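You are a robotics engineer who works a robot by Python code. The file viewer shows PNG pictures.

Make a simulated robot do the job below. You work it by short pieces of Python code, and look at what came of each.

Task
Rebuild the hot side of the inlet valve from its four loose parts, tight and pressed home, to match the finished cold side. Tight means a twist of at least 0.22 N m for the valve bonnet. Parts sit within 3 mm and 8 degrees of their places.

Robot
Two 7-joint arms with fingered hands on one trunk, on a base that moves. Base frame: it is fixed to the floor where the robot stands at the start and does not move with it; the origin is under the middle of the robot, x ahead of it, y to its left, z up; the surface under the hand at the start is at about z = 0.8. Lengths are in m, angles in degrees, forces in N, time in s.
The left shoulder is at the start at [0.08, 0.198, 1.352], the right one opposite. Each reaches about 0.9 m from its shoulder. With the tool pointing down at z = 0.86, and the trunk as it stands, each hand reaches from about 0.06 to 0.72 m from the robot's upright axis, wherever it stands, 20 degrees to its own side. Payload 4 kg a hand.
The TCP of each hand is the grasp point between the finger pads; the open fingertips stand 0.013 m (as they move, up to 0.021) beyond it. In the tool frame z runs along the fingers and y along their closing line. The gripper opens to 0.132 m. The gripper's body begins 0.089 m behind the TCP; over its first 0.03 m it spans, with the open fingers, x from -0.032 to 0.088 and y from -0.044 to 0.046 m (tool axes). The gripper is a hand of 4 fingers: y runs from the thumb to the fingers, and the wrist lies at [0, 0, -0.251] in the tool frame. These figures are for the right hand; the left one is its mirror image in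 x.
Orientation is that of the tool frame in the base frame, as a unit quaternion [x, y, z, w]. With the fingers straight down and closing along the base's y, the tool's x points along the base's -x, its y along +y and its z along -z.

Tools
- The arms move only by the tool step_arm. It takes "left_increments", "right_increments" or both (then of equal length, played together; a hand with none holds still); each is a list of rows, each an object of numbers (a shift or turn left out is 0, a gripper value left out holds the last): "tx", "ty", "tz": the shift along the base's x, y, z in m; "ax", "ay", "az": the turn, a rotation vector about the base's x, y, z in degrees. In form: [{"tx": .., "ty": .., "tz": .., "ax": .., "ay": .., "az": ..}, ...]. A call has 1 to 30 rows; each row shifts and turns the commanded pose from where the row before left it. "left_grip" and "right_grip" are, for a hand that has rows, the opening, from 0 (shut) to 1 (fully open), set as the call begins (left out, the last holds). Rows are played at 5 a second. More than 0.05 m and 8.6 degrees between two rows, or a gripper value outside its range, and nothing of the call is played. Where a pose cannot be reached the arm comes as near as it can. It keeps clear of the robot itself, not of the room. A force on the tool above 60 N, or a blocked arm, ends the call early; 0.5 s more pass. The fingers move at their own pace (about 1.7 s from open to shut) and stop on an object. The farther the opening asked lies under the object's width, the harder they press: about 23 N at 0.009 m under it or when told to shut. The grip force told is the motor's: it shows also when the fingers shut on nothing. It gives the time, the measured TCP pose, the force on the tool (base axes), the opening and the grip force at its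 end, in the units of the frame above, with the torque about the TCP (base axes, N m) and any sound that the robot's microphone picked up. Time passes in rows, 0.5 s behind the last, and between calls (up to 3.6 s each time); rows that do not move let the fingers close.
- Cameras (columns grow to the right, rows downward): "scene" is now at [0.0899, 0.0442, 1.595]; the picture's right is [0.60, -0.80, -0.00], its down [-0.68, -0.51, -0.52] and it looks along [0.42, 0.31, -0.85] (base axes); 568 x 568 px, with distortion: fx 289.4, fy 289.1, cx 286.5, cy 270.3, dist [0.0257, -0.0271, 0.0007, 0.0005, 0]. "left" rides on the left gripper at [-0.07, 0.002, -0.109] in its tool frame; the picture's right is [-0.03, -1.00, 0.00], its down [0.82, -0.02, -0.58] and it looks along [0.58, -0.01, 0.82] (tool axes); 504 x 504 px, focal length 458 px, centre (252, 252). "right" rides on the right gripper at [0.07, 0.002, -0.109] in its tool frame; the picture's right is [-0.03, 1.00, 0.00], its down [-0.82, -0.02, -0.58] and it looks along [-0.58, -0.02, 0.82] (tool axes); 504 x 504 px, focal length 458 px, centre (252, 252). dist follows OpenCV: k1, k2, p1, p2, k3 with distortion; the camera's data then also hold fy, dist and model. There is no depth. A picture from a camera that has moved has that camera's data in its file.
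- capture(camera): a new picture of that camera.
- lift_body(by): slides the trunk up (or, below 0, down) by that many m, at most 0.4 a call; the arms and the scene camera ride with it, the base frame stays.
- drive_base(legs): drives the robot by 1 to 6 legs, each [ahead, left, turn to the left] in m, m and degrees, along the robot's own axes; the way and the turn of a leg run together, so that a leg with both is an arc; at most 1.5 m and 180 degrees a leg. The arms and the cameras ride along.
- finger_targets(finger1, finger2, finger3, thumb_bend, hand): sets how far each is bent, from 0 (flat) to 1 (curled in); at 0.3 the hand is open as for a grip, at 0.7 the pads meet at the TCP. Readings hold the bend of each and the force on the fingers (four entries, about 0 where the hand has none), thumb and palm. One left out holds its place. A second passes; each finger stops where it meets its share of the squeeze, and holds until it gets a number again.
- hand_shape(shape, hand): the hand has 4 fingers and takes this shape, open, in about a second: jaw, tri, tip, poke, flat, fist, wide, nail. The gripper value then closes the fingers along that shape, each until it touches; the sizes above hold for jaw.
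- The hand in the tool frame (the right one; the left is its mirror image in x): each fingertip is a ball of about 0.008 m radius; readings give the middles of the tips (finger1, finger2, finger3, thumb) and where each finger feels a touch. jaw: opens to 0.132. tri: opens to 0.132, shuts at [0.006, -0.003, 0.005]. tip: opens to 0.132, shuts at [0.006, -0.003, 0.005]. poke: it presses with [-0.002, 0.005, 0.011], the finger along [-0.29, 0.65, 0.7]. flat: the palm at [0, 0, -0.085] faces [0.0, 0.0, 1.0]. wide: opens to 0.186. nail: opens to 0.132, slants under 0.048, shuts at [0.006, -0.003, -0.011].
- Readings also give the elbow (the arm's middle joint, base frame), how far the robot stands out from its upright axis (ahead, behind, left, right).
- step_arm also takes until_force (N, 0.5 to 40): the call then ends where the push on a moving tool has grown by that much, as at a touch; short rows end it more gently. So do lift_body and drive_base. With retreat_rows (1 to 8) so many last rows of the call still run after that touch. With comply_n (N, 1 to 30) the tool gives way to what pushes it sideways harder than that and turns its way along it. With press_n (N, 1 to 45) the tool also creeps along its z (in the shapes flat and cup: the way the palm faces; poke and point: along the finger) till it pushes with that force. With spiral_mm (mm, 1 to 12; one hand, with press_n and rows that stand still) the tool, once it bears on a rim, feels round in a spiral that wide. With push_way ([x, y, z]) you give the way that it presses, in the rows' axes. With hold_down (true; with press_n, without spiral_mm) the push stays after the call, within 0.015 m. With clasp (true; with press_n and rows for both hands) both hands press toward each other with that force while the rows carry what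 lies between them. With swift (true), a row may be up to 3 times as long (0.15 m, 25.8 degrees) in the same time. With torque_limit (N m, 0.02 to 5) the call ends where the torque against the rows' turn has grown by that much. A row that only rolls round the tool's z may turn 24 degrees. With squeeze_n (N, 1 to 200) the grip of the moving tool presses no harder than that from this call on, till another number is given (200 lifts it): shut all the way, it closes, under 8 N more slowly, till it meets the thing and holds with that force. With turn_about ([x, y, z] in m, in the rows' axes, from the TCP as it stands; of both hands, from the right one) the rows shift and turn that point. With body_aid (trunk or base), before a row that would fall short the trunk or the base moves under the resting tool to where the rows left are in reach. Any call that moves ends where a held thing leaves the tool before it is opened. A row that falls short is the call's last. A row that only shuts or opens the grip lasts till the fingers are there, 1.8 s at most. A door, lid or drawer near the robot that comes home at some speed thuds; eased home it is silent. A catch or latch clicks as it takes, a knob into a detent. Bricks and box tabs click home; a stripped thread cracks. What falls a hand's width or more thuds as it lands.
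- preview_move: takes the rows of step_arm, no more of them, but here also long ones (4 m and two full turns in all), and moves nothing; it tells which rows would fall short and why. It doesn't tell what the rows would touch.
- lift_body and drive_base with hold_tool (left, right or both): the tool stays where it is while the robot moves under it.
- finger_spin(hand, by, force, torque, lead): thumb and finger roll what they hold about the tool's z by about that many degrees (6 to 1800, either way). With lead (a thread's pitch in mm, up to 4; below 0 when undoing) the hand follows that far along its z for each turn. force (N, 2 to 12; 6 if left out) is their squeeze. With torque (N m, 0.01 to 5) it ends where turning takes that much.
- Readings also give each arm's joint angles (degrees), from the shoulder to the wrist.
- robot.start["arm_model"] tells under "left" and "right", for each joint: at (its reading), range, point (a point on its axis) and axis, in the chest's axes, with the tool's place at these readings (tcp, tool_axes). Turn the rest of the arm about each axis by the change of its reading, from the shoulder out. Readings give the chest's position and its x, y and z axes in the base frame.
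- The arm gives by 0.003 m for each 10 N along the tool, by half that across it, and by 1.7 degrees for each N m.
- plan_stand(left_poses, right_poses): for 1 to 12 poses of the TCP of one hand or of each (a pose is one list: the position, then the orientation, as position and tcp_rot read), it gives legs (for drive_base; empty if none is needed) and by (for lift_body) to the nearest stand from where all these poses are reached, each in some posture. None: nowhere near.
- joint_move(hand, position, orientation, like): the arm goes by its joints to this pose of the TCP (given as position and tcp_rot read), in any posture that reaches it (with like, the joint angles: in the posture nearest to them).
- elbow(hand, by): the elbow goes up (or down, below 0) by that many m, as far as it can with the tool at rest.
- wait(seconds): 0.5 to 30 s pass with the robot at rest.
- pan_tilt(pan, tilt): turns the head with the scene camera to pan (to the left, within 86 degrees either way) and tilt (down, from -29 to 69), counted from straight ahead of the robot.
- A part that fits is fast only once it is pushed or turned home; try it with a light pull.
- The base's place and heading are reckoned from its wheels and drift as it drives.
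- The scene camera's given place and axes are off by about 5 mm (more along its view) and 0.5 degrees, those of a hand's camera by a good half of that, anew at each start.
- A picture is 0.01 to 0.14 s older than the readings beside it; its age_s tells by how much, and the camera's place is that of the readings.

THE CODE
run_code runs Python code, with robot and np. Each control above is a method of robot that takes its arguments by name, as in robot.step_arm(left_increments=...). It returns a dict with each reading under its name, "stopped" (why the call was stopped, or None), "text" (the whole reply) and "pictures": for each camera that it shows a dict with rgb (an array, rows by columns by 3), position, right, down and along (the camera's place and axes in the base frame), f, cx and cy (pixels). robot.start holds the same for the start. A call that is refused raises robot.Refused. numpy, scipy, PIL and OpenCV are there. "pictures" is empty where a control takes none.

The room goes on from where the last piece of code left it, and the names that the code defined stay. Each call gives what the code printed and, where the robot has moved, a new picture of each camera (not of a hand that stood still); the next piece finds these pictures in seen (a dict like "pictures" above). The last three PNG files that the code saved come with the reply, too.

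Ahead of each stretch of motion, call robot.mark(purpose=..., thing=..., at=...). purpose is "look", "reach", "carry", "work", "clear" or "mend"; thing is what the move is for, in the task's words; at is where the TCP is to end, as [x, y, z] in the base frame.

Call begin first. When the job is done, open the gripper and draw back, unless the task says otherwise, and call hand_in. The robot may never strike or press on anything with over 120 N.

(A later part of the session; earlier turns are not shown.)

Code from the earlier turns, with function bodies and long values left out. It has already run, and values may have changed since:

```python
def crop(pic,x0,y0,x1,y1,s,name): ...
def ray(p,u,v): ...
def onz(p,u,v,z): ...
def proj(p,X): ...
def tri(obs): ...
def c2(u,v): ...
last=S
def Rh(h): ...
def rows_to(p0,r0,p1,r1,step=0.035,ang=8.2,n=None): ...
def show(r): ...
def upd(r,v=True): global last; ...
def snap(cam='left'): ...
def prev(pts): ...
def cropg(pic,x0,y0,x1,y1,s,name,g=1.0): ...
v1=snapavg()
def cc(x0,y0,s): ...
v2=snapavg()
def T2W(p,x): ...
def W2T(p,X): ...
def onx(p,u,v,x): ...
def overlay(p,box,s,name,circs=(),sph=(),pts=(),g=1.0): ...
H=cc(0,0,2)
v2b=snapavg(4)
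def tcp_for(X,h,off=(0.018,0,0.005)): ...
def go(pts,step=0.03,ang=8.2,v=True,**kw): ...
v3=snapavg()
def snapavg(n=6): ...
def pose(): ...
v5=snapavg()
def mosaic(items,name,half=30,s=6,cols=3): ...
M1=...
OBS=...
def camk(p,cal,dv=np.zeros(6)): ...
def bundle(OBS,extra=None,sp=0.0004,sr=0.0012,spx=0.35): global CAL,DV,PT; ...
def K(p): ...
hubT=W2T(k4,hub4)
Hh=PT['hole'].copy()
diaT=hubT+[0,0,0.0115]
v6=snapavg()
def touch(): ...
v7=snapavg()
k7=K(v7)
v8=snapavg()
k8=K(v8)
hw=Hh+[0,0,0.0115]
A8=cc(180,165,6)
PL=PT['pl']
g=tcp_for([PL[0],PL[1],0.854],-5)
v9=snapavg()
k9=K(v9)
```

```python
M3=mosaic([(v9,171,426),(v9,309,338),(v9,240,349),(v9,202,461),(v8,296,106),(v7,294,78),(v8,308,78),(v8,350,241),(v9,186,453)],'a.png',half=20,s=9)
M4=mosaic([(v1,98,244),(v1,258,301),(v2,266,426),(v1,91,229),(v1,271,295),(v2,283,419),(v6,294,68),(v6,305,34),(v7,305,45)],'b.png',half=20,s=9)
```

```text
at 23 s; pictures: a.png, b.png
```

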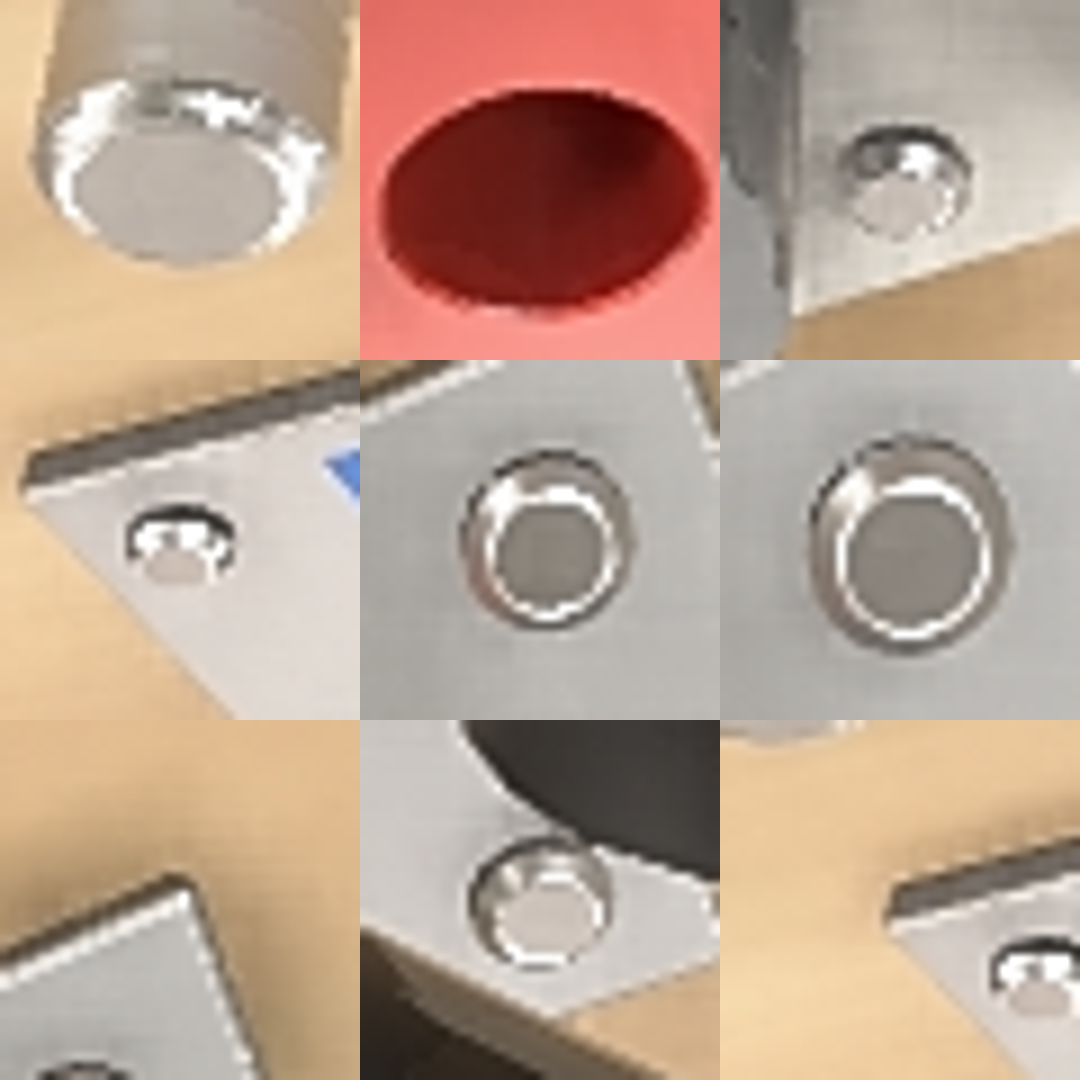

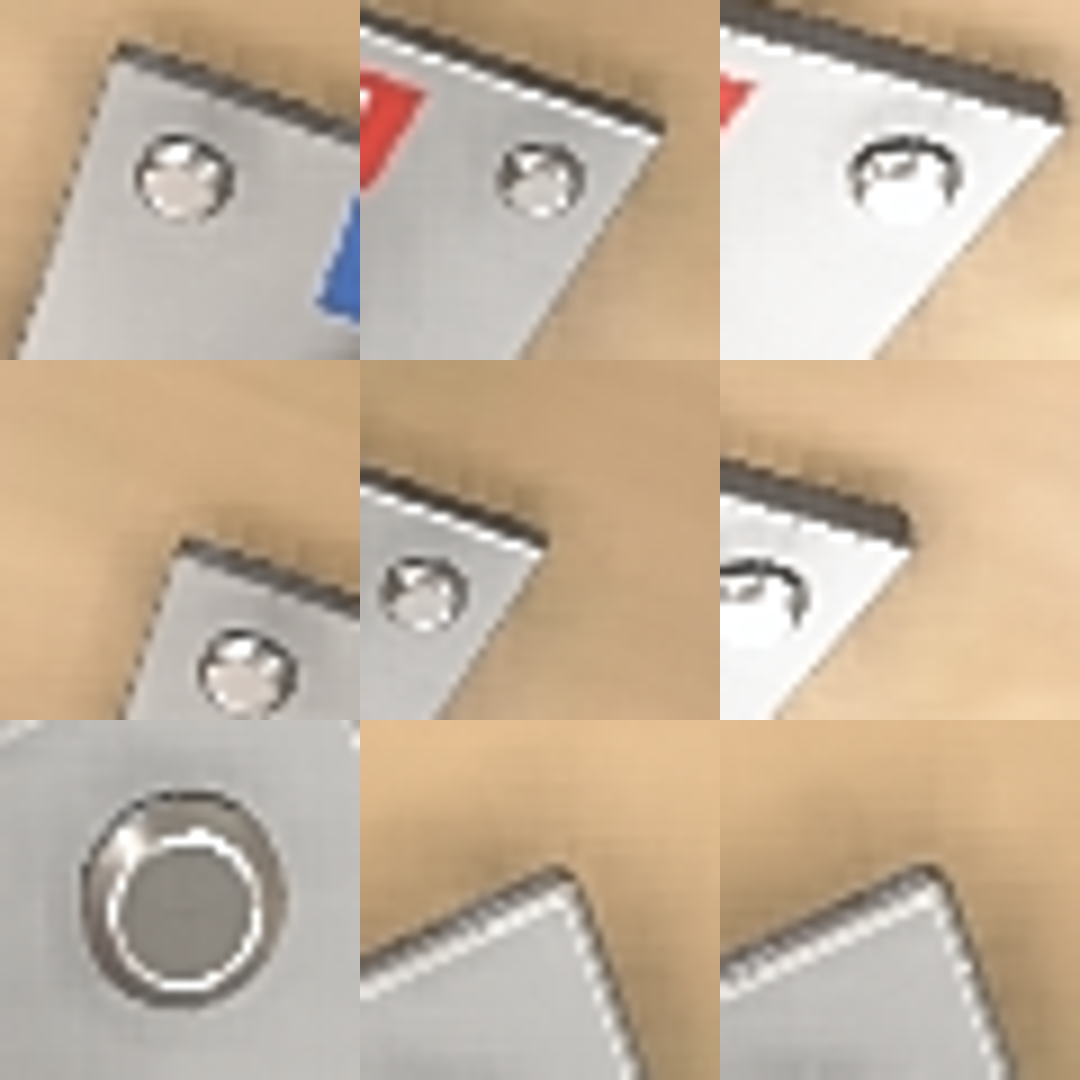

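```python
A9=cc(180,150,7)
OBS['pl'].append((v9,*A9(497,621)))
OBS['btop'].append(M3(179,198)); OBS['coil'].append(M3(545,202))
OBS['scr2']=[M3(900,207),M1(896,187)]
OBS['s3']=[M3(176,566),M4(180,191)]
OBS['s1']=[M4(537,192),M4(903,199),M3(550,556),M3(912,560),M4(184,914)]
OBS['pc']=[M4(542,552),M4(908,553),M3(185,898),M4(565,893),M4(930,893)]
OBS['rim']=[(v8,*A8(491,498)),(v5,250+(502+.5)/9-.5,280+(537+.5)/9-.5),(v1,160+(485+.5)/11-.5,300+(545+.5)/11-.5)]
EX=lambda X,c:[(X['t1'][2]-X['t3'][2])/0.0003,(X['t3'][2]-0.806)/0.0015,(X['rim'][2]-0.8435)/0.001,(X['rim'][0]-X['hole'][0])/0.0002,(X['rim'][1]-X['hole'][1])/0.0002]
bundle(OBS,EX)
k9=K(v9);print(k9['tcp'],W2T(k9,PT['pl']))
k8=K(v8)
for z in (0.849,0.85,0.851): print(onz(k8,*A8(486,579),z))
```

```text
cost 39.223855443826956 dof 49
cal [ 0.0002  0.0002 -0.0027  0.0022  0.001  -0.0003] sd [0.0007 0.0007 0.0009 0.0022 0.0019 0.0022]
hole [0.5964 0.3278 0.8388] [0.0006 0.0006 0.0008]
coldtop [0.6226 0.2587 0.8878] [0.0007 0.0005 0.0009]
t1 [0.4758 0.3231 0.8058] [0.0006 0.0006 0.0009]
t3 [0.4263 0.1419 0.8058] [0.0006 0.0006 0.0009]
btop [0.4833 0.2227 0.8587] [0.0005 0.0005 0.0009]
coil [0.4621 0.2816 0.8337] [0.0005 0.0006 0.0008]
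scr [0.4075 0.2158 0.8077] [0.0006 0.0008 0.0019]
pl [0.4061 0.2599 0.8377] [0.0006 0.0006 0.0009]
hub [0.429  0.2003 0.8179] [0.0006 0.0006 0.001 ]
s1 [0.5524 0.3451 0.806 ] [0.0006 0.0006 0.0009]
pc [0.5416 0.3498 0.8031] [0.0006 0.0006 0.0009]
scr2 [0.4946 0.2494 0.8084] [0.0006 0.0005 0.0009]
s3 [0.6018 0.2166 0.8059] [0.0008 0.0005 0.001 ]
rim [0.5963 0.3279 0.8429] [0.0006 0.0006 0.0008]
[-0.0001  0.0004 -0.0006  0.      0.0006  0.0002]
[ 0.0001  0.     -0.0001 -0.0001 -0.     -0.0006]
[-0.     -0.0003  0.0005  0.0002 -0.0006 -0.0007]
[-0.0001  0.0002  0.0002 -0.0003 -0.0001  0.001 ]
[-0.     -0.0002 -0.0002  0.0007 -0.0002  0.0001]
[ 0.0004  0.0006  0.0003  0.0006 -0.0002 -0.0002]
[-0.0005 -0.0007 -0.0001 -0.0003  0.0002  0.0002]
[ 0.0003 -0.0001  0.0001 -0.     -0.0001  0.    ]
[0.3876 0.2616 0.8592] [0.0186 0.0001 0.0214]
[0.5985 0.3275 0.849 ]
[0.5977 0.3275 0.85  ]
[0.597  0.3275 0.851 ]
at 23 s; pictures: none, as the robot has not moved
```

```python
robot.mark(purpose="reach",thing="plunger",at=[0.3881,0.2616,0.8368])
r=upd(robot.step_arm(left_increments=[dict(tx=0.0005,tz=-0.012),dict(tz=-0.007),dict(tz=-0.0034)],left_grip=0.12),False)
r=upd(robot.step_arm(left_increments=[{}],left_grip=0.0,squeeze_n=6)); touch()
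v10=snapavg(); k10=K(v10); print(k10['tcp'])
PL=PT['pl']
overlay(k10,(180,165,320,305),7,'a.png',circs=[(PL,0.0028),(PL-[0,0,0.001],0.004),([PL[0],PL[1],0.814],0.009)],g=0.8)
```

```text
stopped None
t 24.9
left_position [0.387, 0.2614, 0.8372]
left_tcp_rot [0.999, -0.044, 0.001, -0.001]
left_ft_force [0.5, -0.2, -0.3]
left_ft_torque [0.0, 0.0, 0.0]
left_gripper_width 0.0008
left_finger_force 6.5
left_finger forces [0.0, 4.9, 4.8, 0.0, 0.0, 0.0]
left_fingertips [[-0.0182, 0.0063, 0.0038], [0.0176, 0.0094, 0.0052], [0.018, -0.0103, 0.0051], [-0.018, -0.0071, 0.0048]]
left_joint angles [11.6, -38.7, 65.8, 71.1, 138.3, 121.3, 31.6]
["left joints allow a turn about the tool's z of: [10.0, -150.0]"]
['left_bend: [0.71, 0.69, 0.69, 0.7]', 'left_touch: [-, [0.0187, 0.0042, 0.005], [0.0177, -0.0041, 0.0061], -]']
[0.3887 0.261  0.8368]
at 25 s; pictures: scene, left, a.png
```

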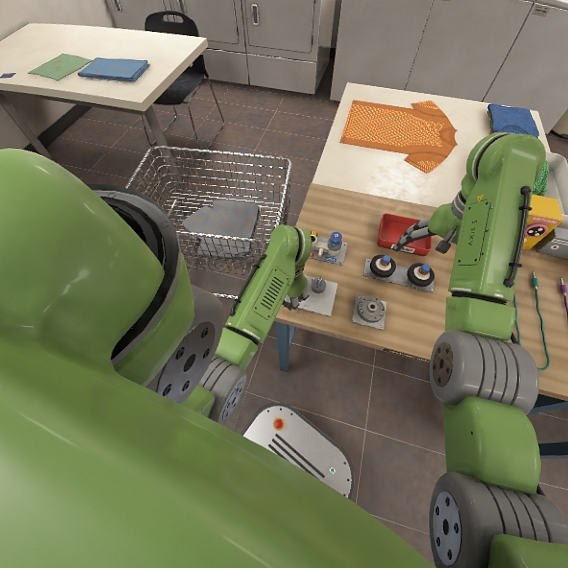

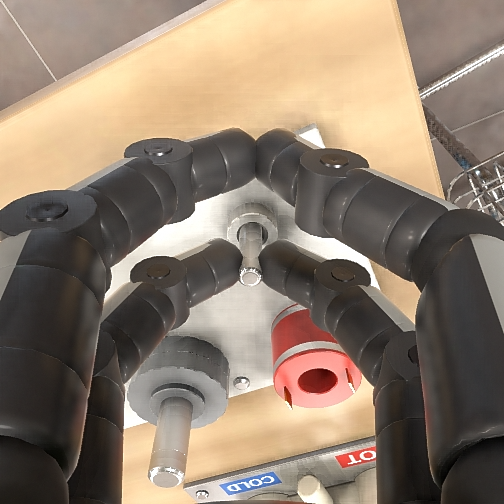

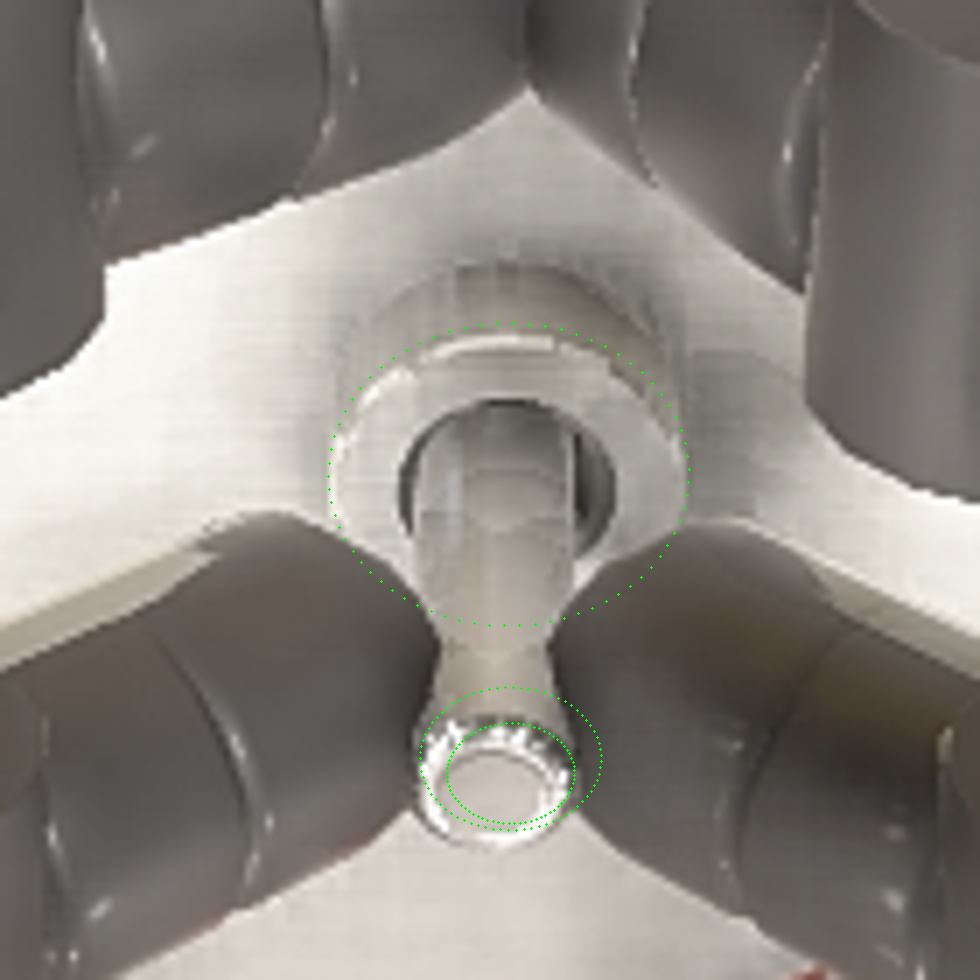

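```python
A10=cc(180,165,7)
top=onz(k10,*A10(494,790),PL[2]); topT=W2T(k10,top); print(topT)
botT=topT+[0,0,0.032]
HUB=np.array([0.597,0.3275,0.8509])
p0,r0=pose()
g=tcp_for(HUB+[0,0,0.005],-5,botT); print(g)
robot.mark(purpose="carry",thing="plunger",at=g.tolist())
r=go([(p0+[0,0,0.016],-5,0.008),(p0+[0.012,0.004,0.05],-5,0.02),(g+[-0.02,-0.006,0.012],-5,0.032),(g+[-0.003,-0.001,0.005],-5,0.012),(g,-5,0.007)],rest=1); touch()
v11=snapavg(); k11=K(v11); print(k11['tcp'],g)
overlay(k11,(180,165,320,305),7,'a.png',circs=[(T2W(k11,topT),0.0026),(T2W(k11,botT),0.0038),(HUB,0.0067),(PT['rim'],0.017)],g=0.7)
```

```text
[ 0.0183  0.0002 -0.0009]
[0.5788 0.3293 0.887 ]
stopped None
t 28.3
left_position [0.5768, 0.3302, 0.8858]
left_tcp_rot [0.999, -0.04, 0.0, 0.001]
left_ft_force [-0.6, -0.5, -0.1]
left_ft_torque [0.02, 0.0, -0.02]
left_gripper_width 0.0006
left_finger_force 5.5
left_finger forces [0.0, 5.5, 5.7, 0.0, 0.0, 0.1]
left_fingertips [[-0.0179, 0.0044, 0.0038], [0.0176, 0.0094, 0.0052], [0.018, -0.0103, 0.0051], [-0.018, -0.0071, 0.0048]]
left_joint angles [14.8, 13.3, 48.0, 36.1, 138.9, 120.2, 29.6]
["left joints allow a turn about the tool's z of: [210.0, -150.0]"]
['left_bend: [0.71, 0.69, 0.69, 0.71]', 'left_touch: [-, [0.0193, 0.0038, 0.0048], [0.018, -0.0038, 0.005], -]']
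[0.5781 0.3294 0.8879] [0.5788 0.3293 0.887 ]
at 28 s; pictures: scene, left, a.png
```

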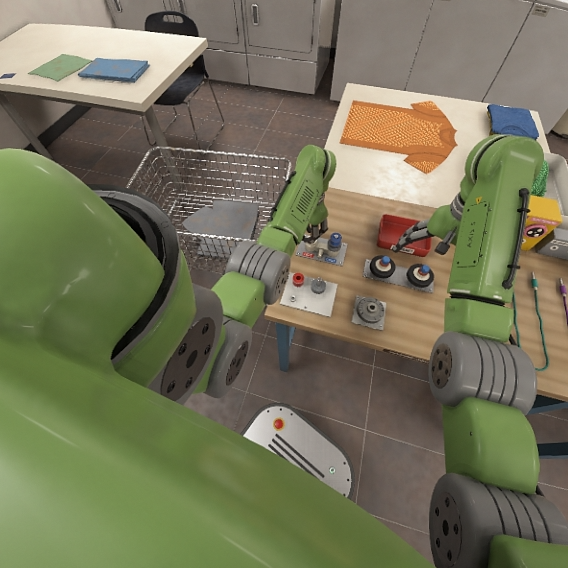

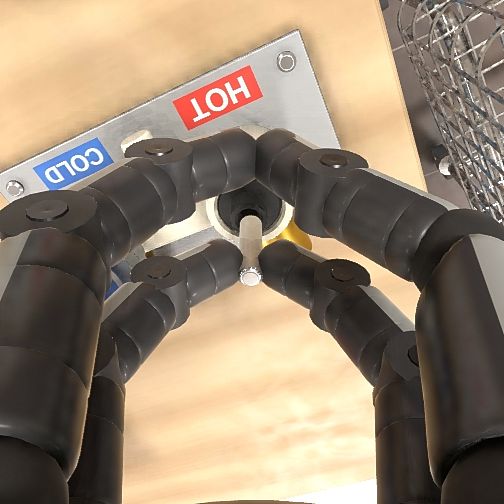

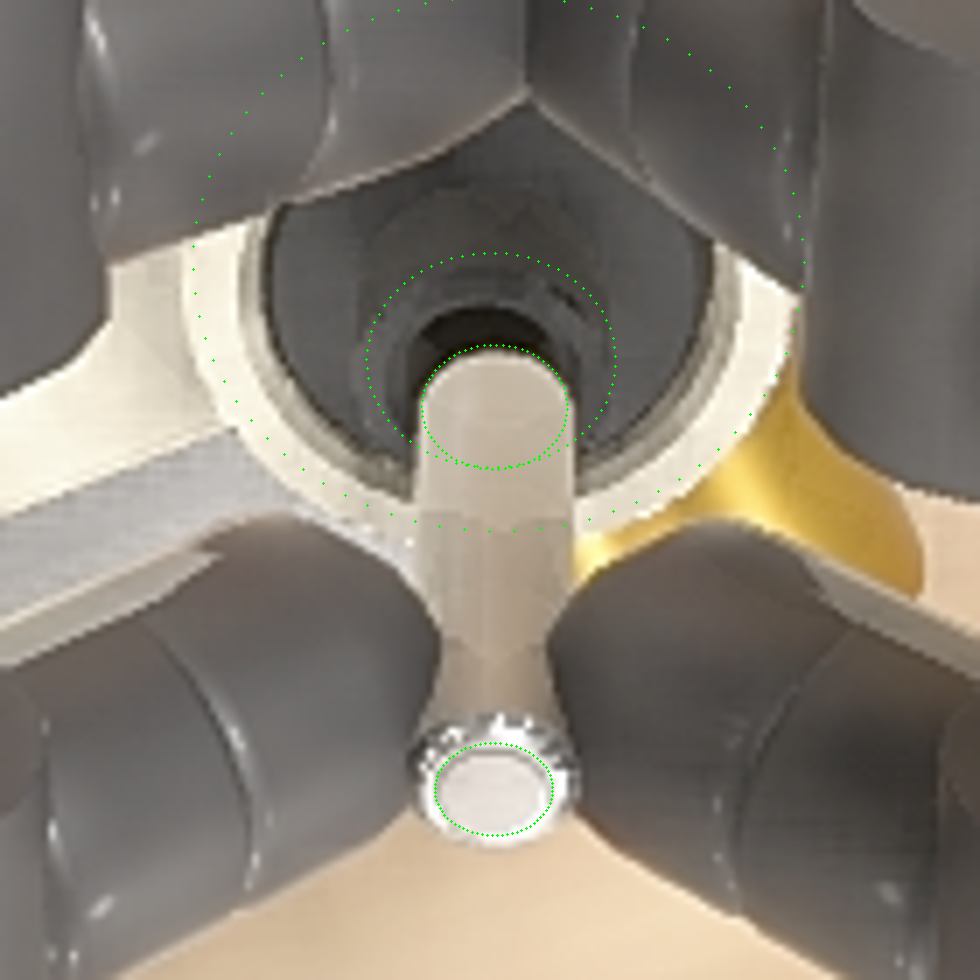

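```python
hb=onz(k11,*A10(486,368),HUB[2]); pb=T2W(k11,botT+[0.0002,0,0]); print(hb,pb)
d=hb-pb
robot.mark(purpose="carry",thing="plunger",at=(k11['tcp']+d+[0,0,-0.0095]).tolist())
r=upd(robot.step_arm(left_increments=[dict(tx=float(d[0]),ty=float(d[1]),tz=-0.002)]+[dict(tz=-0.0015)]*11,until_force=2.5)); touch()
v12=snapavg(); k12=K(v12); print(k12['tcp'],T2W(k12,botT))
overlay(k12,(180,165,320,305),7,'a.png',circs=[(T2W(k12,topT),0.0026),(HUB,0.0067),(PT['rim'],0.017)],g=0.7)
```

```text
[0.5973 0.3272 0.8509] [0.5965 0.3277 0.8567]
stopped stopped in row 12 (left hand): the force on the tool changed by as much as was asked; the commanded pose now lies on the row's line, as far along as the tool got
t 31.1
left_position [0.579, 0.3304, 0.8728]
left_tcp_rot [0.999, -0.04, 0.001, 0.001]
left_ft_force [0.2, -0.8, 0.5]
left_ft_torque [0.0, -0.03, -0.03]
left_gripper_width 0.0006
left_finger_force 6.2
left_finger forces [0.0, 6.0, 6.1, 0.0, 0.1, 0.1]
left_fingertips [[-0.0179, 0.0044, 0.0038], [0.0176, 0.0094, 0.0052], [0.018, -0.0103, 0.0051], [-0.018, -0.0071, 0.0048]]
left_joint angles [14.8, 14.5, 45.1, 36.0, 140.6, 117.3, 31.2]
["left joints allow a turn about the tool's z of: [210.0, -140.0]", "stopped in row 12 (left hand): the force on the tool changed by as much as was asked; the commanded pose now lies on the row's line, as far along as the tool got"]
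['left_bend: [0.71, 0.69, 0.69, 0.71]', 'left_touch: [-, [0.0187, 0.0042, 0.0056], [0.0182, -0.0041, 0.0046], -]']
[0.5796 0.3294 0.8729] [0.5978 0.3277 0.8418]
at 31 s; pictures: scene, left, a.png
```

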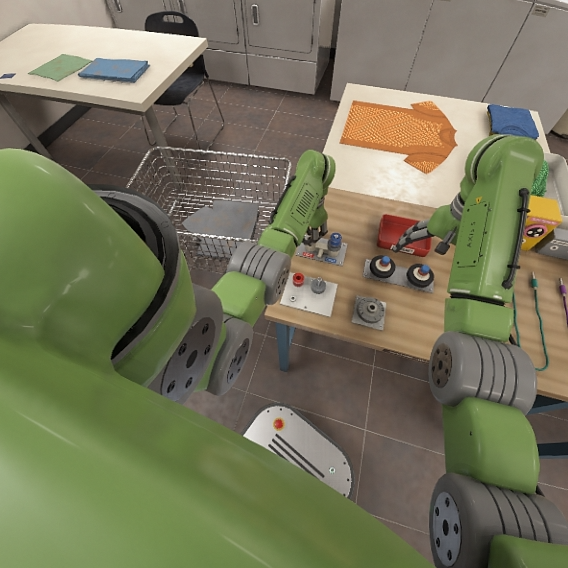

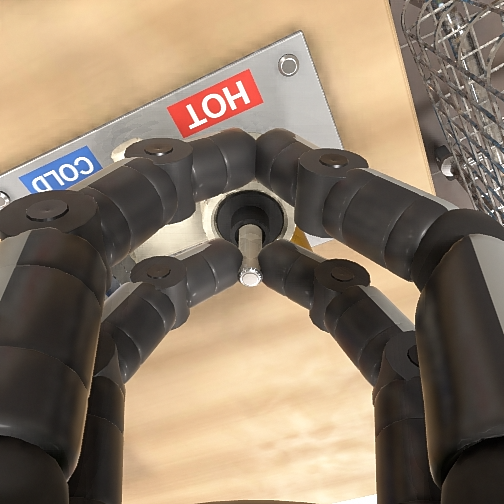

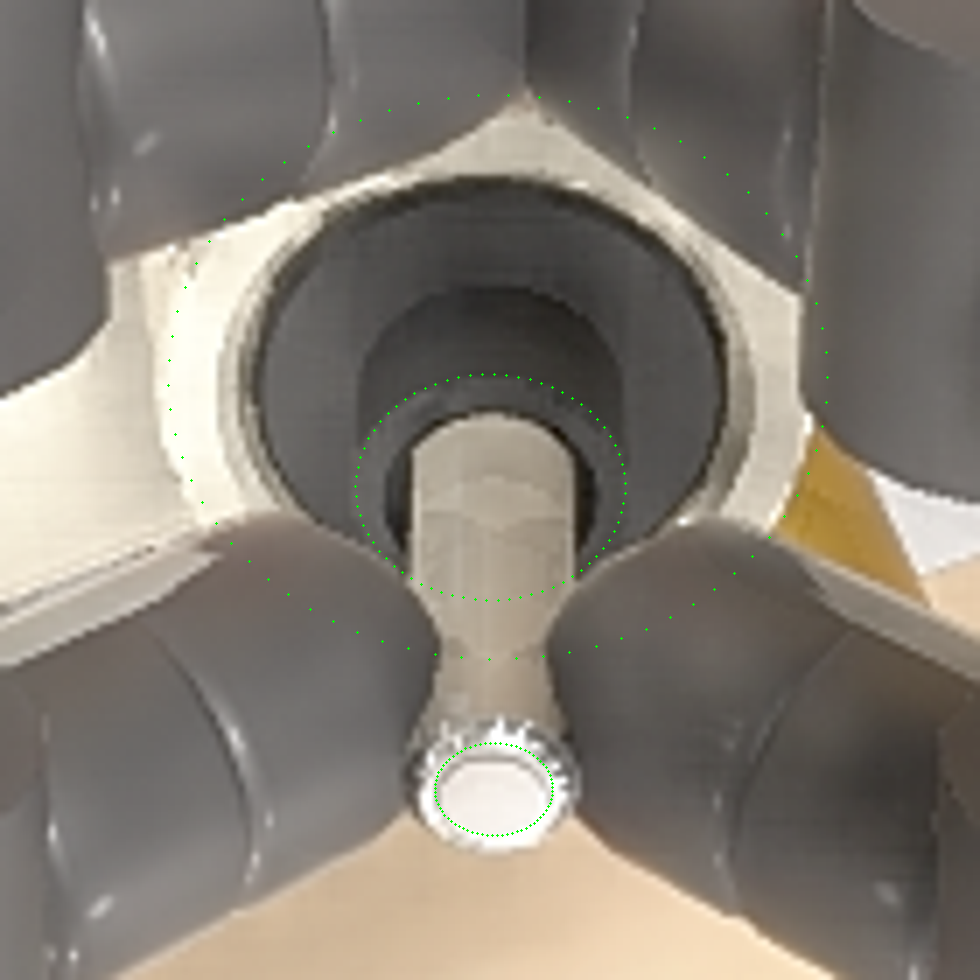

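```python
k5=K(v5);k2b=K(v2b);k9=K(v9);k1=K(v1);k2=K(v2)
for n,k,(u,v),x in [('v5 f1 dip',k5,H(301,299),-0.027),('v5 f1 pip',k5,H(80,419),-0.0285),('v5 f2 dip',k5,H(289,543),0.009),('v5 f3 dip',k5,H(713,548),0.009),
  ('v2b f1 dip',k2b,(20+226/3,100+148/3),-0.027),('v2b f2 dip',k2b,(20+296/3,100+521/3),0.009),('v2b f3 dip',k2b,(20+1085/3,100+533/3),0.009),('v9 f1 pip',k9,(8,214),-0.0285),('v9 f1 dip',k9,(109,150),-0.027)]:
    print(n,onx(k,u,v,x))
print('dip cap edges',onx(k5,*H(234,303),-0.027),onx(k5,*H(368,297),-0.027))
print('pip cap edge',onx(k5,*H(183,418),-0.0285))
print('dip far end', onx(k5,*H(374,420),-0.009))
Bt=PT['btop'];Ct=PT['coldtop']
def at(P_,z): return np.array([P_[0],P_[1],z])
overlay(K(v3),(120,305,260,504),5,'a.png',circs=[(at(Bt,0.8058),0.0215),(at(Bt,0.8245),0.0215),(at(Bt,0.8265),0.0115),(at(Bt,0.8575),0.006)])
overlay(k5,(100,320,240,490),6,'b.png',circs=[(at(Ct,0.8825),0.0165),(at(Ct,0.8555),0.0165),(at(Ct,0.8536),0.0215),(at(Ct,0.8349),0.0215)])
cropg(v9,0,100,504,504,2,'c.png',0.55)
```

```text
v5 f1 dip [-0.027   0.0246 -0.0107]
v5 f1 pip [-0.0285  0.0382 -0.0417]
v5 f2 dip [ 0.009   0.0299 -0.0108]
v5 f3 dip [ 0.009  -0.0295 -0.01  ]
v2b f1 dip [-0.027   0.0371 -0.0115]
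v2b f2 dip [ 0.009   0.0367 -0.0121]
v2b f3 dip [ 0.009  -0.0363 -0.0116]
v9 f1 pip [-0.0285  0.043  -0.0436]
v9 f1 dip [-0.027   0.0339 -0.0117]
dip cap edges [-0.027   0.032  -0.0123] [-0.027   0.0169 -0.0096]
pip cap edge [-0.0285  0.0294 -0.0412]
dip far end [-0.009   0.0175 -0.0073]
at 31 s; pictures: a.png, b.png, c.png
```

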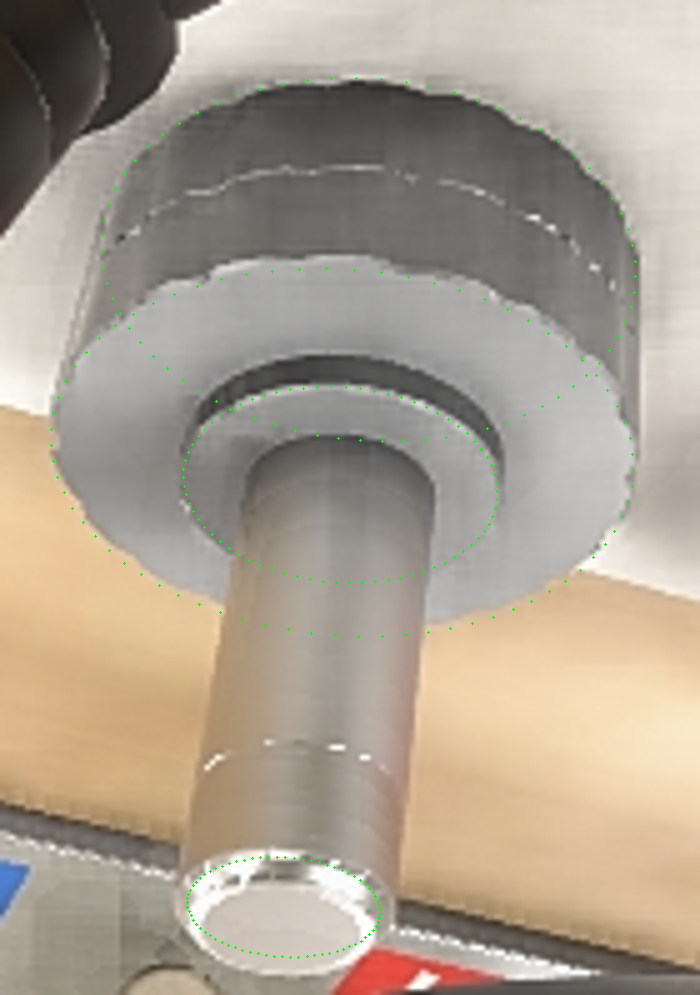

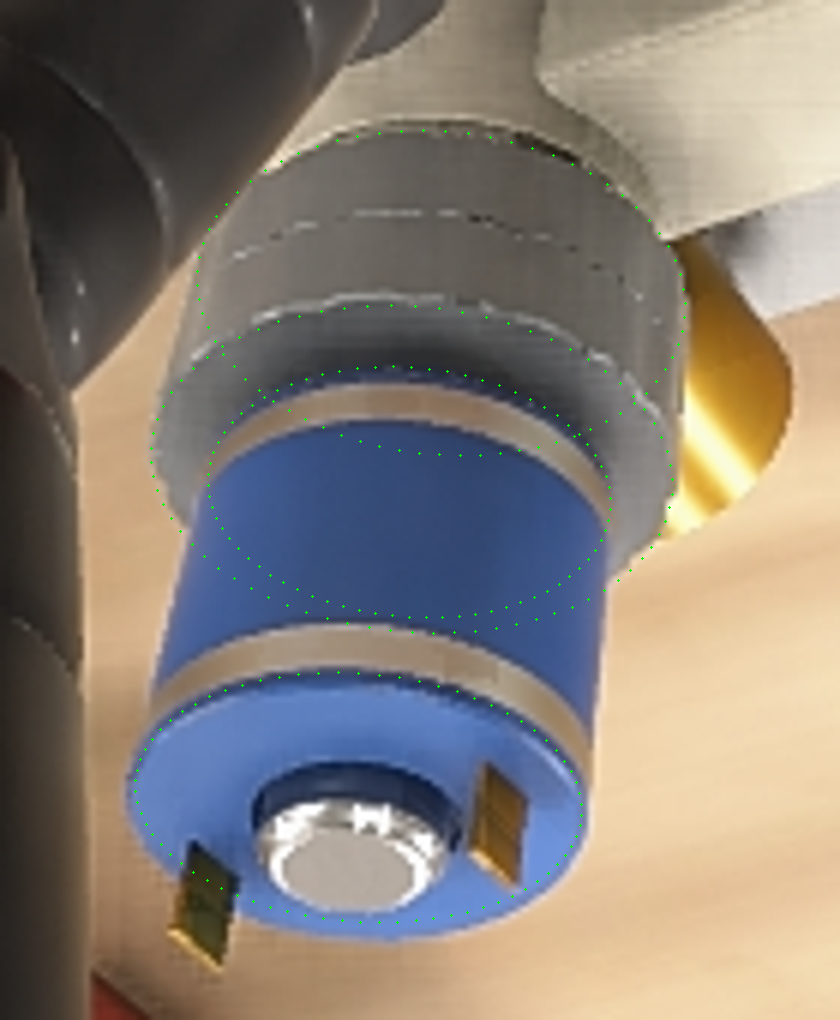

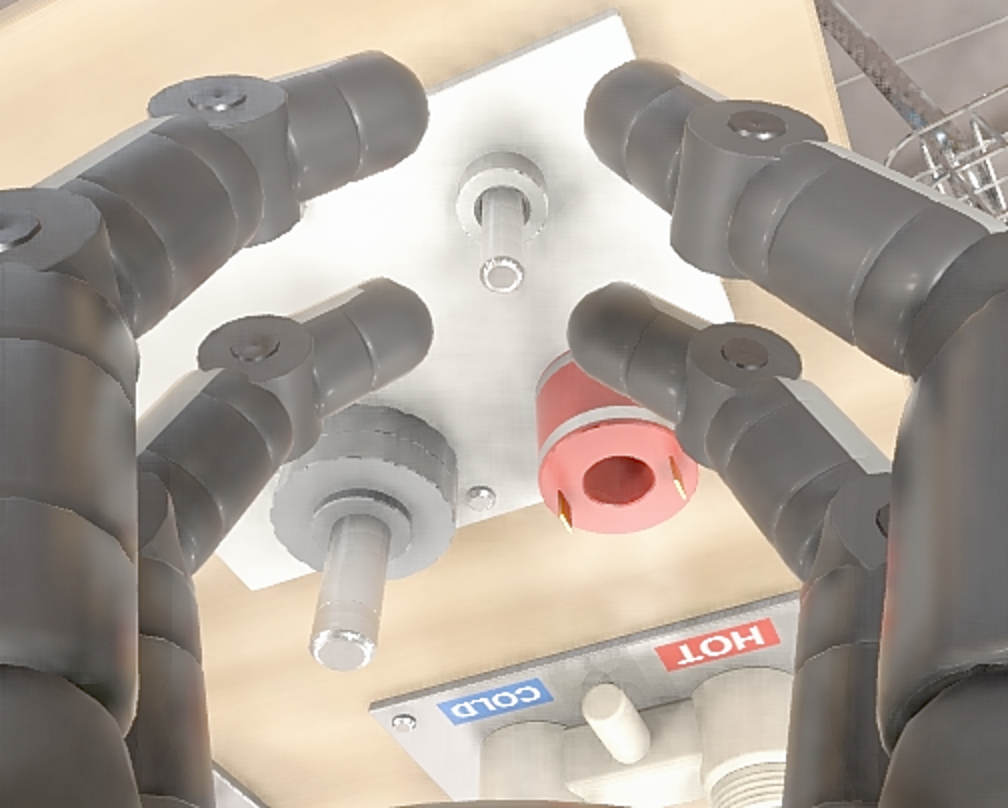

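```python
robot.mark(purpose="clear",thing="plunger",at=[0.555,0.322,0.905])
r=upd(robot.step_arm(left_increments=[{},{},{},dict(tz=0.008),dict(tz=0.012,tx=-0.004),dict(tz=0.012,tx=-0.02,ty=-0.006)],left_grip=0.2)); touch()
v13=snapavg(); k13=K(v13); print(k13['tcp'])
AX=np.array([0.5963,0.3279,0])
overlay(k13,(190,170,350,330),6,'a.png',circs=[(at(AX,0.874),0.0026),(HUB,0.0067),(PT['rim'],0.0173)],g=0.8)
```

```text
stopped None
t 33.5
left_position [0.5542, 0.3227, 0.9039]
left_tcp_rot [0.999, -0.04, 0.001, 0.0]
left_ft_force [0.3, -0.2, 0.2]
left_ft_torque [-0.02, 0.0, 0.01]
left_gripper_width 0.0275
left_finger_force 0.2
left_finger forces [0.1, 0.0, 0.0, 0.0, 0.0, 0.2]
left_fingertips [[-0.0179, 0.0221, 0.0049], [0.0179, 0.021, 0.005], [0.0181, -0.0209, 0.0053], [-0.0177, -0.0214, 0.0044]]
left_joint angles [14.8, 5.3, 55.8, 40.3, 135.3, 126.4, 25.9]
["left joints allow a turn about the tool's z of: [210.0, -160.0]"]
['left_bend: [0.62, 0.62, 0.62, 0.62]']
[0.5555 0.324  0.9039]
at 34 s; pictures: scene, left, a.png
```

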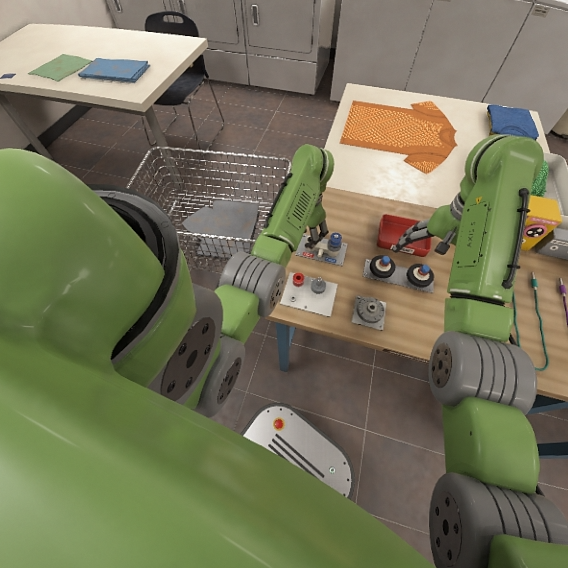

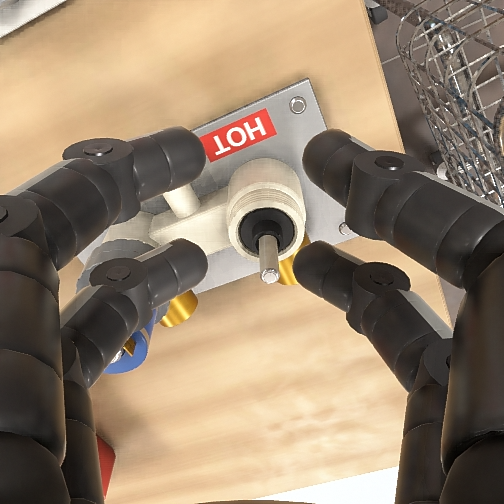

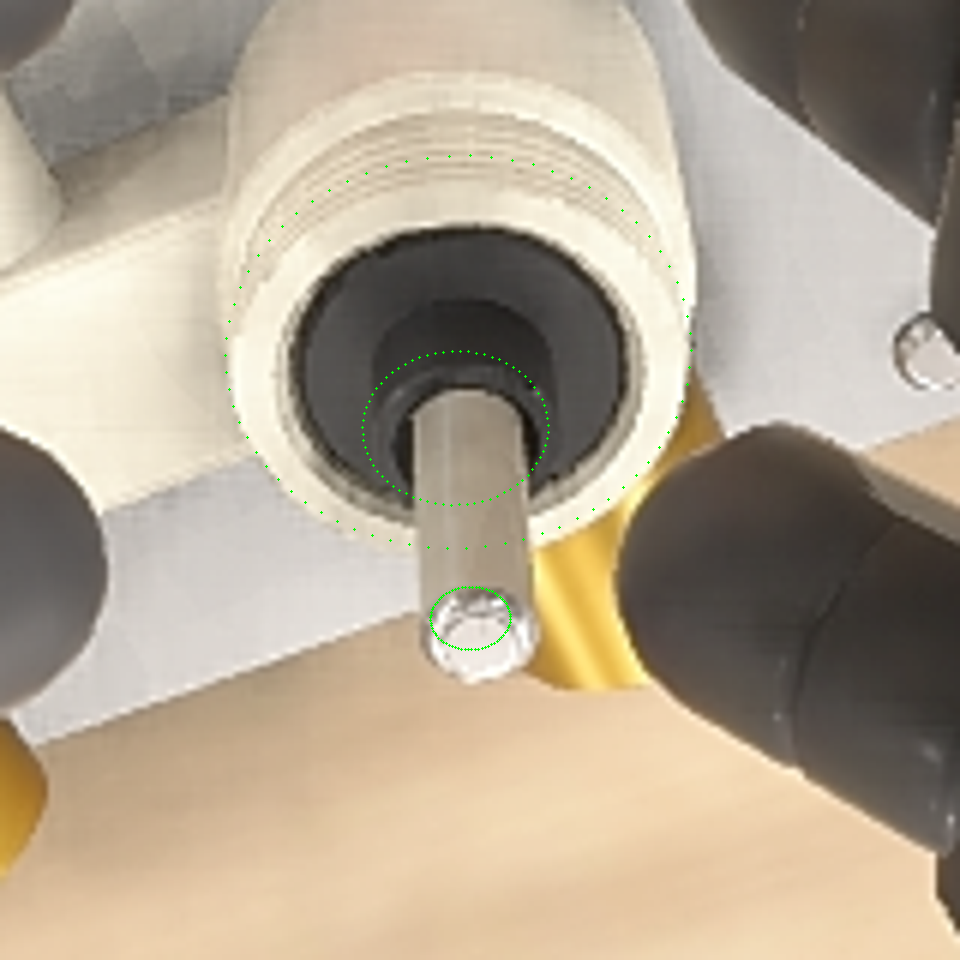

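```python
BT=PT['btop']
g=np.array([BT[0],BT[1],0.885])
p0,r0=pose()
rows=rows_to(p0,r0,g,Rh(115))
print(len(rows),robot.preview_move(left_increments=rows+[dict(tz=-0.06)])['text'])
robot.mark(purpose="reach",thing="valve bonnet",at=g.tolist())
r=upd(robot.step_arm(left_increments=rows+[{}],left_grip=0.32))
v14=snapavg(); k14=K(v14); print(k14['tcp'],g)
overlay(k14,(160,100,340,300),5,'a.png',circs=[(BT,0.0045),(at(BT,0.8236),0.0215),(at(BT,0.8058),0.0215)])
```

```text
15 every row is in reach
left fingertips at the last pose, as now bent (base frame): [[0.509, 0.214, 0.82], [0.494, 0.247, 0.82], [0.456, 0.229, 0.82], [0.471, 0.196, 0.82]]
stopped None
t 36.9
left_position [0.483, 0.2224, 0.8844]
left_tcp_rot [0.537, 0.844, -0.001, 0.002]
left_ft_force [-0.6, 0.2, -0.5]
left_ft_torque [-0.01, 0.0, 0.03]
left_gripper_width 0.0432
left_finger_force 0.0
left_finger forces [0.0, 0.0, 0.0, 0.1, 0.0, 0.1]
left_fingertips [[-0.0188, 0.029, 0.0046], [0.0181, 0.029, 0.0046], [0.0179, -0.0299, 0.0048], [-0.0186, -0.0287, 0.0043]]
left_joint angles [3.4, -9.0, 44.2, 74.4, 125.8, 140.6, 147.3]
["left joints allow a turn about the tool's z of: [330.0, -30.0]"]
[0.4823 0.2224 0.8847] [0.4833 0.2227 0.885 ]
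at 37 s; pictures: scene, left, a.png
```

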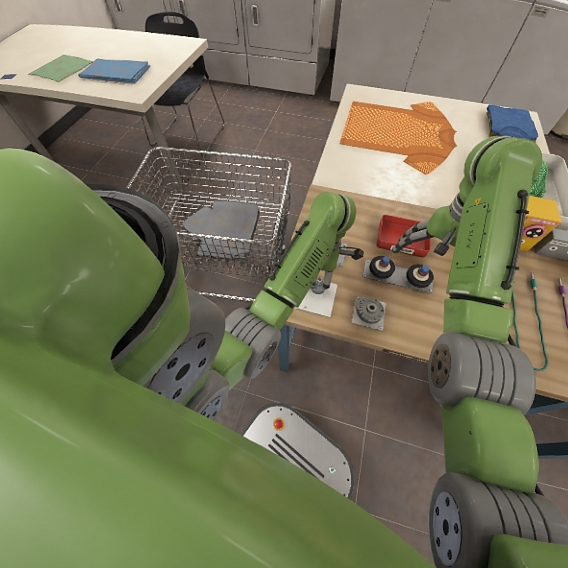

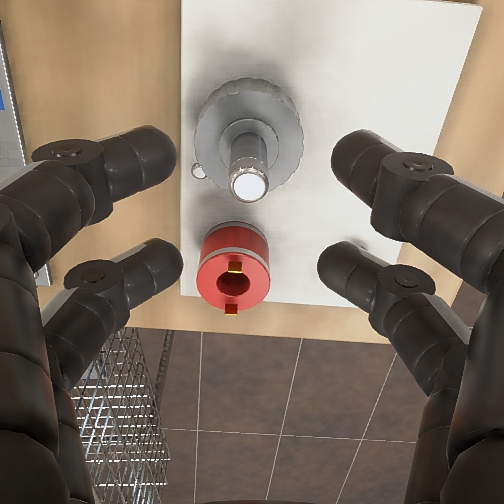

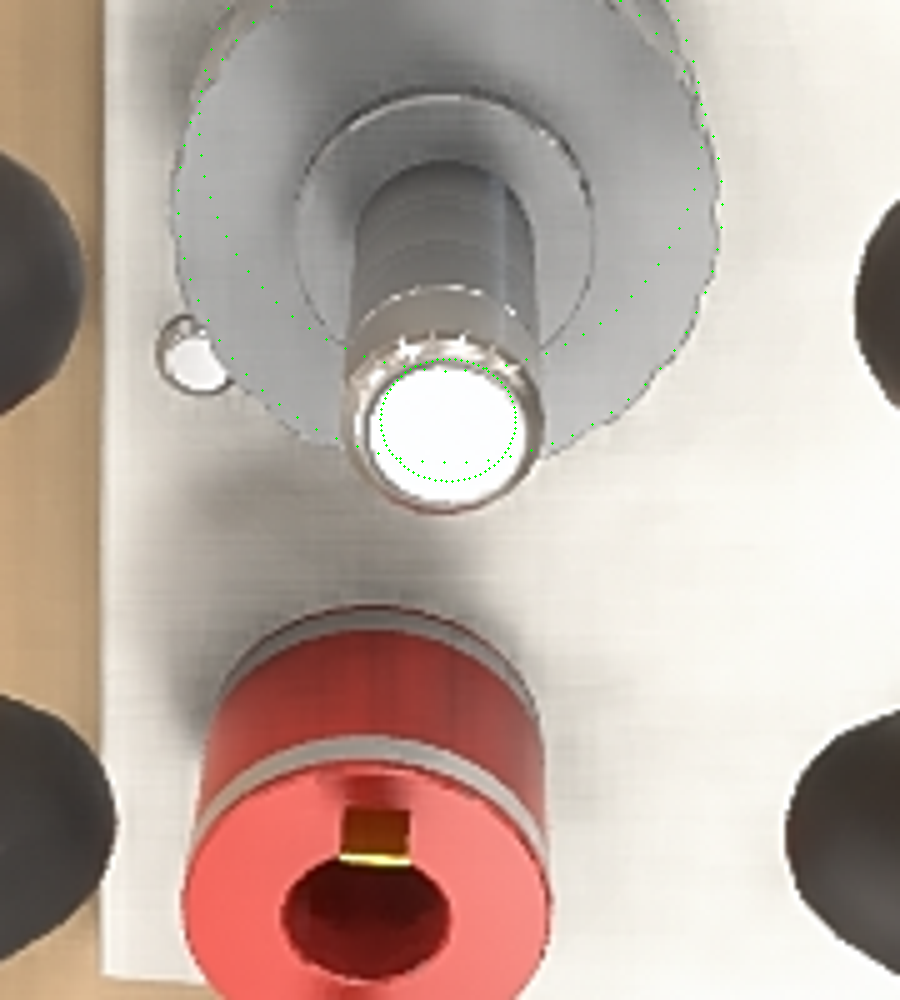

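```python
A14=cc(160,100,5)
OBS['btop'].append((v14,*A14(445,433)))
OBS['coil'].append((v14,*A14(366,916)))
OBS['t1'].append((v14,*A14(103,975)))
OBS['scr2'].append((v14,*A14(193,362)))
M5=mosaic([(v14,482,7),(v13,297,104),(v11,286,61),(v12,288,65),(v13,308,80),(v11,298,31)],'a.png',half=20,s=9)
bundle(OBS,EX)
k14=K(v14); print(k14['tcp'],W2T(k14,PT['btop']))
```

```text
cost 54.08940515677237 dof 57
cal [-0.0003 -0.0003 -0.0026  0.0019  0.0028  0.    ] sd [0.0005 0.0004 0.0009 0.0016 0.0017 0.0019]
hole [0.5963 0.3283 0.839 ] [0.0005 0.0004 0.0008]
coldtop [0.6226 0.2592 0.8878] [0.0006 0.0004 0.0009]
t1 [0.4756 0.3235 0.8056] [0.0004 0.0004 0.0009]
t3 [0.426  0.1422 0.8056] [0.0004 0.0004 0.0009]
btop [0.4829 0.2229 0.8589] [0.0003 0.0003 0.0008]
coil [0.4619 0.2821 0.8336] [0.0003 0.0003 0.0008]
scr [0.4072 0.2162 0.8075] [0.0004 0.0006 0.0018]
pl [0.4058 0.2603 0.8376] [0.0004 0.0004 0.0009]
hub [0.4287 0.2007 0.8178] [0.0004 0.0004 0.001 ]
s1 [0.5523 0.3456 0.8062] [0.0004 0.0004 0.0009]
pc [0.5414 0.3503 0.8033] [0.0004 0.0004 0.0009]
scr2 [0.4947 0.2498 0.8083] [0.0003 0.0003 0.0009]
s3 [0.6014 0.2169 0.8063] [0.0007 0.0004 0.001 ]
rim [0.5962 0.3284 0.843 ] [0.0005 0.0004 0.0008]
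[-0.0001  0.0004 -0.0006 -0.      0.0005  0.0008]
[ 0.      0.0001 -0.0001 -0.0002 -0.0001 -0.0005]
[ 0.0001 -0.0001  0.0005 -0.     -0.0005 -0.0007]
[-0.     -0.0002  0.0002  0.0004  0.0005 -0.0006]
[ 0.0001  0.0004  0.0002 -0.0007 -0.0002  0.0009]
[-0.0003 -0.0003 -0.0002  0.001  -0.0002  0.    ]
[ 0.0004  0.0007  0.0003  0.0006 -0.0002 -0.0002]
[-0.0005 -0.0007 -0.0001 -0.0003  0.0002  0.0002]
[ 0.0003 -0.0001  0.0001 -0.     -0.0001  0.    ]
[0.4823 0.2222 0.8849] [0.0005 0.0008 0.026 ]
at 37 s; pictures: a.png
```

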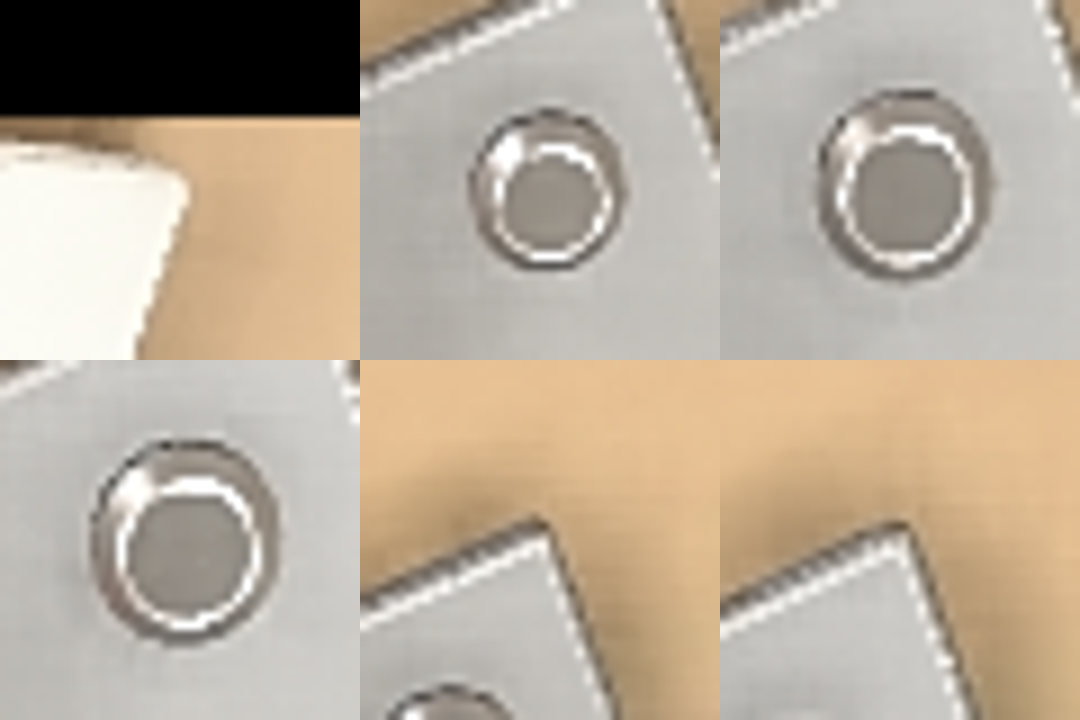

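```python
BT=PT['btop']
g=np.array([BT[0],BT[1],0.825]); d=g-k14['tcp']
robot.mark(purpose="reach",thing="valve bonnet",at=g.tolist())
r=upd(robot.step_arm(left_increments=[dict(tx=float(d[0]),ty=float(d[1]),tz=float(d[2]+0.036)),dict(tz=-0.02),dict(tz=-0.011),dict(tz=-0.005)]),False)
print(r['left_position'],r['left_finger forces'])
r=upd(robot.step_arm(left_increments=[{},{}],left_grip=0.0,squeeze_n=8)); touch()
v15=snapavg(); k15=K(v15); print(k15['tcp'])
overlay(k15,(140,130,360,400),4,'a.png',circs=[(BT,0.0045),(at(BT,0.8236),0.0215),(at(BT,0.8058),0.0215)])
```

```text
[0.4825, 0.222, 0.8254] [0.0, 0.0, 0.0, 0.0, 0.0, 0.1]
stopped None
t 39.6
left_position [0.4827, 0.2219, 0.8253]
left_tcp_rot [0.538, 0.843, -0.002, 0.003]
left_ft_force [0.0, -0.4, 0.4]
left_ft_torque [-0.02, -0.02, 0.01]
left_gripper_width 0.0249
left_finger_force 5.9
left_finger forces [4.3, 3.9, 4.2, 0.0, 3.8, 0.1]
left_fingertips [[-0.0183, 0.0212, 0.0053], [0.0187, 0.0227, 0.0053], [0.0178, -0.0189, 0.0049], [-0.019, -0.019, 0.0053]]
left_joint angles [3.6, -5.3, 32.8, 74.2, 135.4, 126.6, 156.5]
["left joints allow a turn about the tool's z of: [340.0, -20.0]"]
['left_bend: [0.62, 0.62, 0.63, 0.63]', 'left_touch: [[-0.0146, 0.0156, 0.0048], [0.0143, 0.0175, 0.0054], [0.015, -0.0153, 0.0053], [-0.0134, -0.0149, 0.0054]]']
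[0.4835 0.2231 0.8267]
at 40 s; pictures: scene, left, a.png
```

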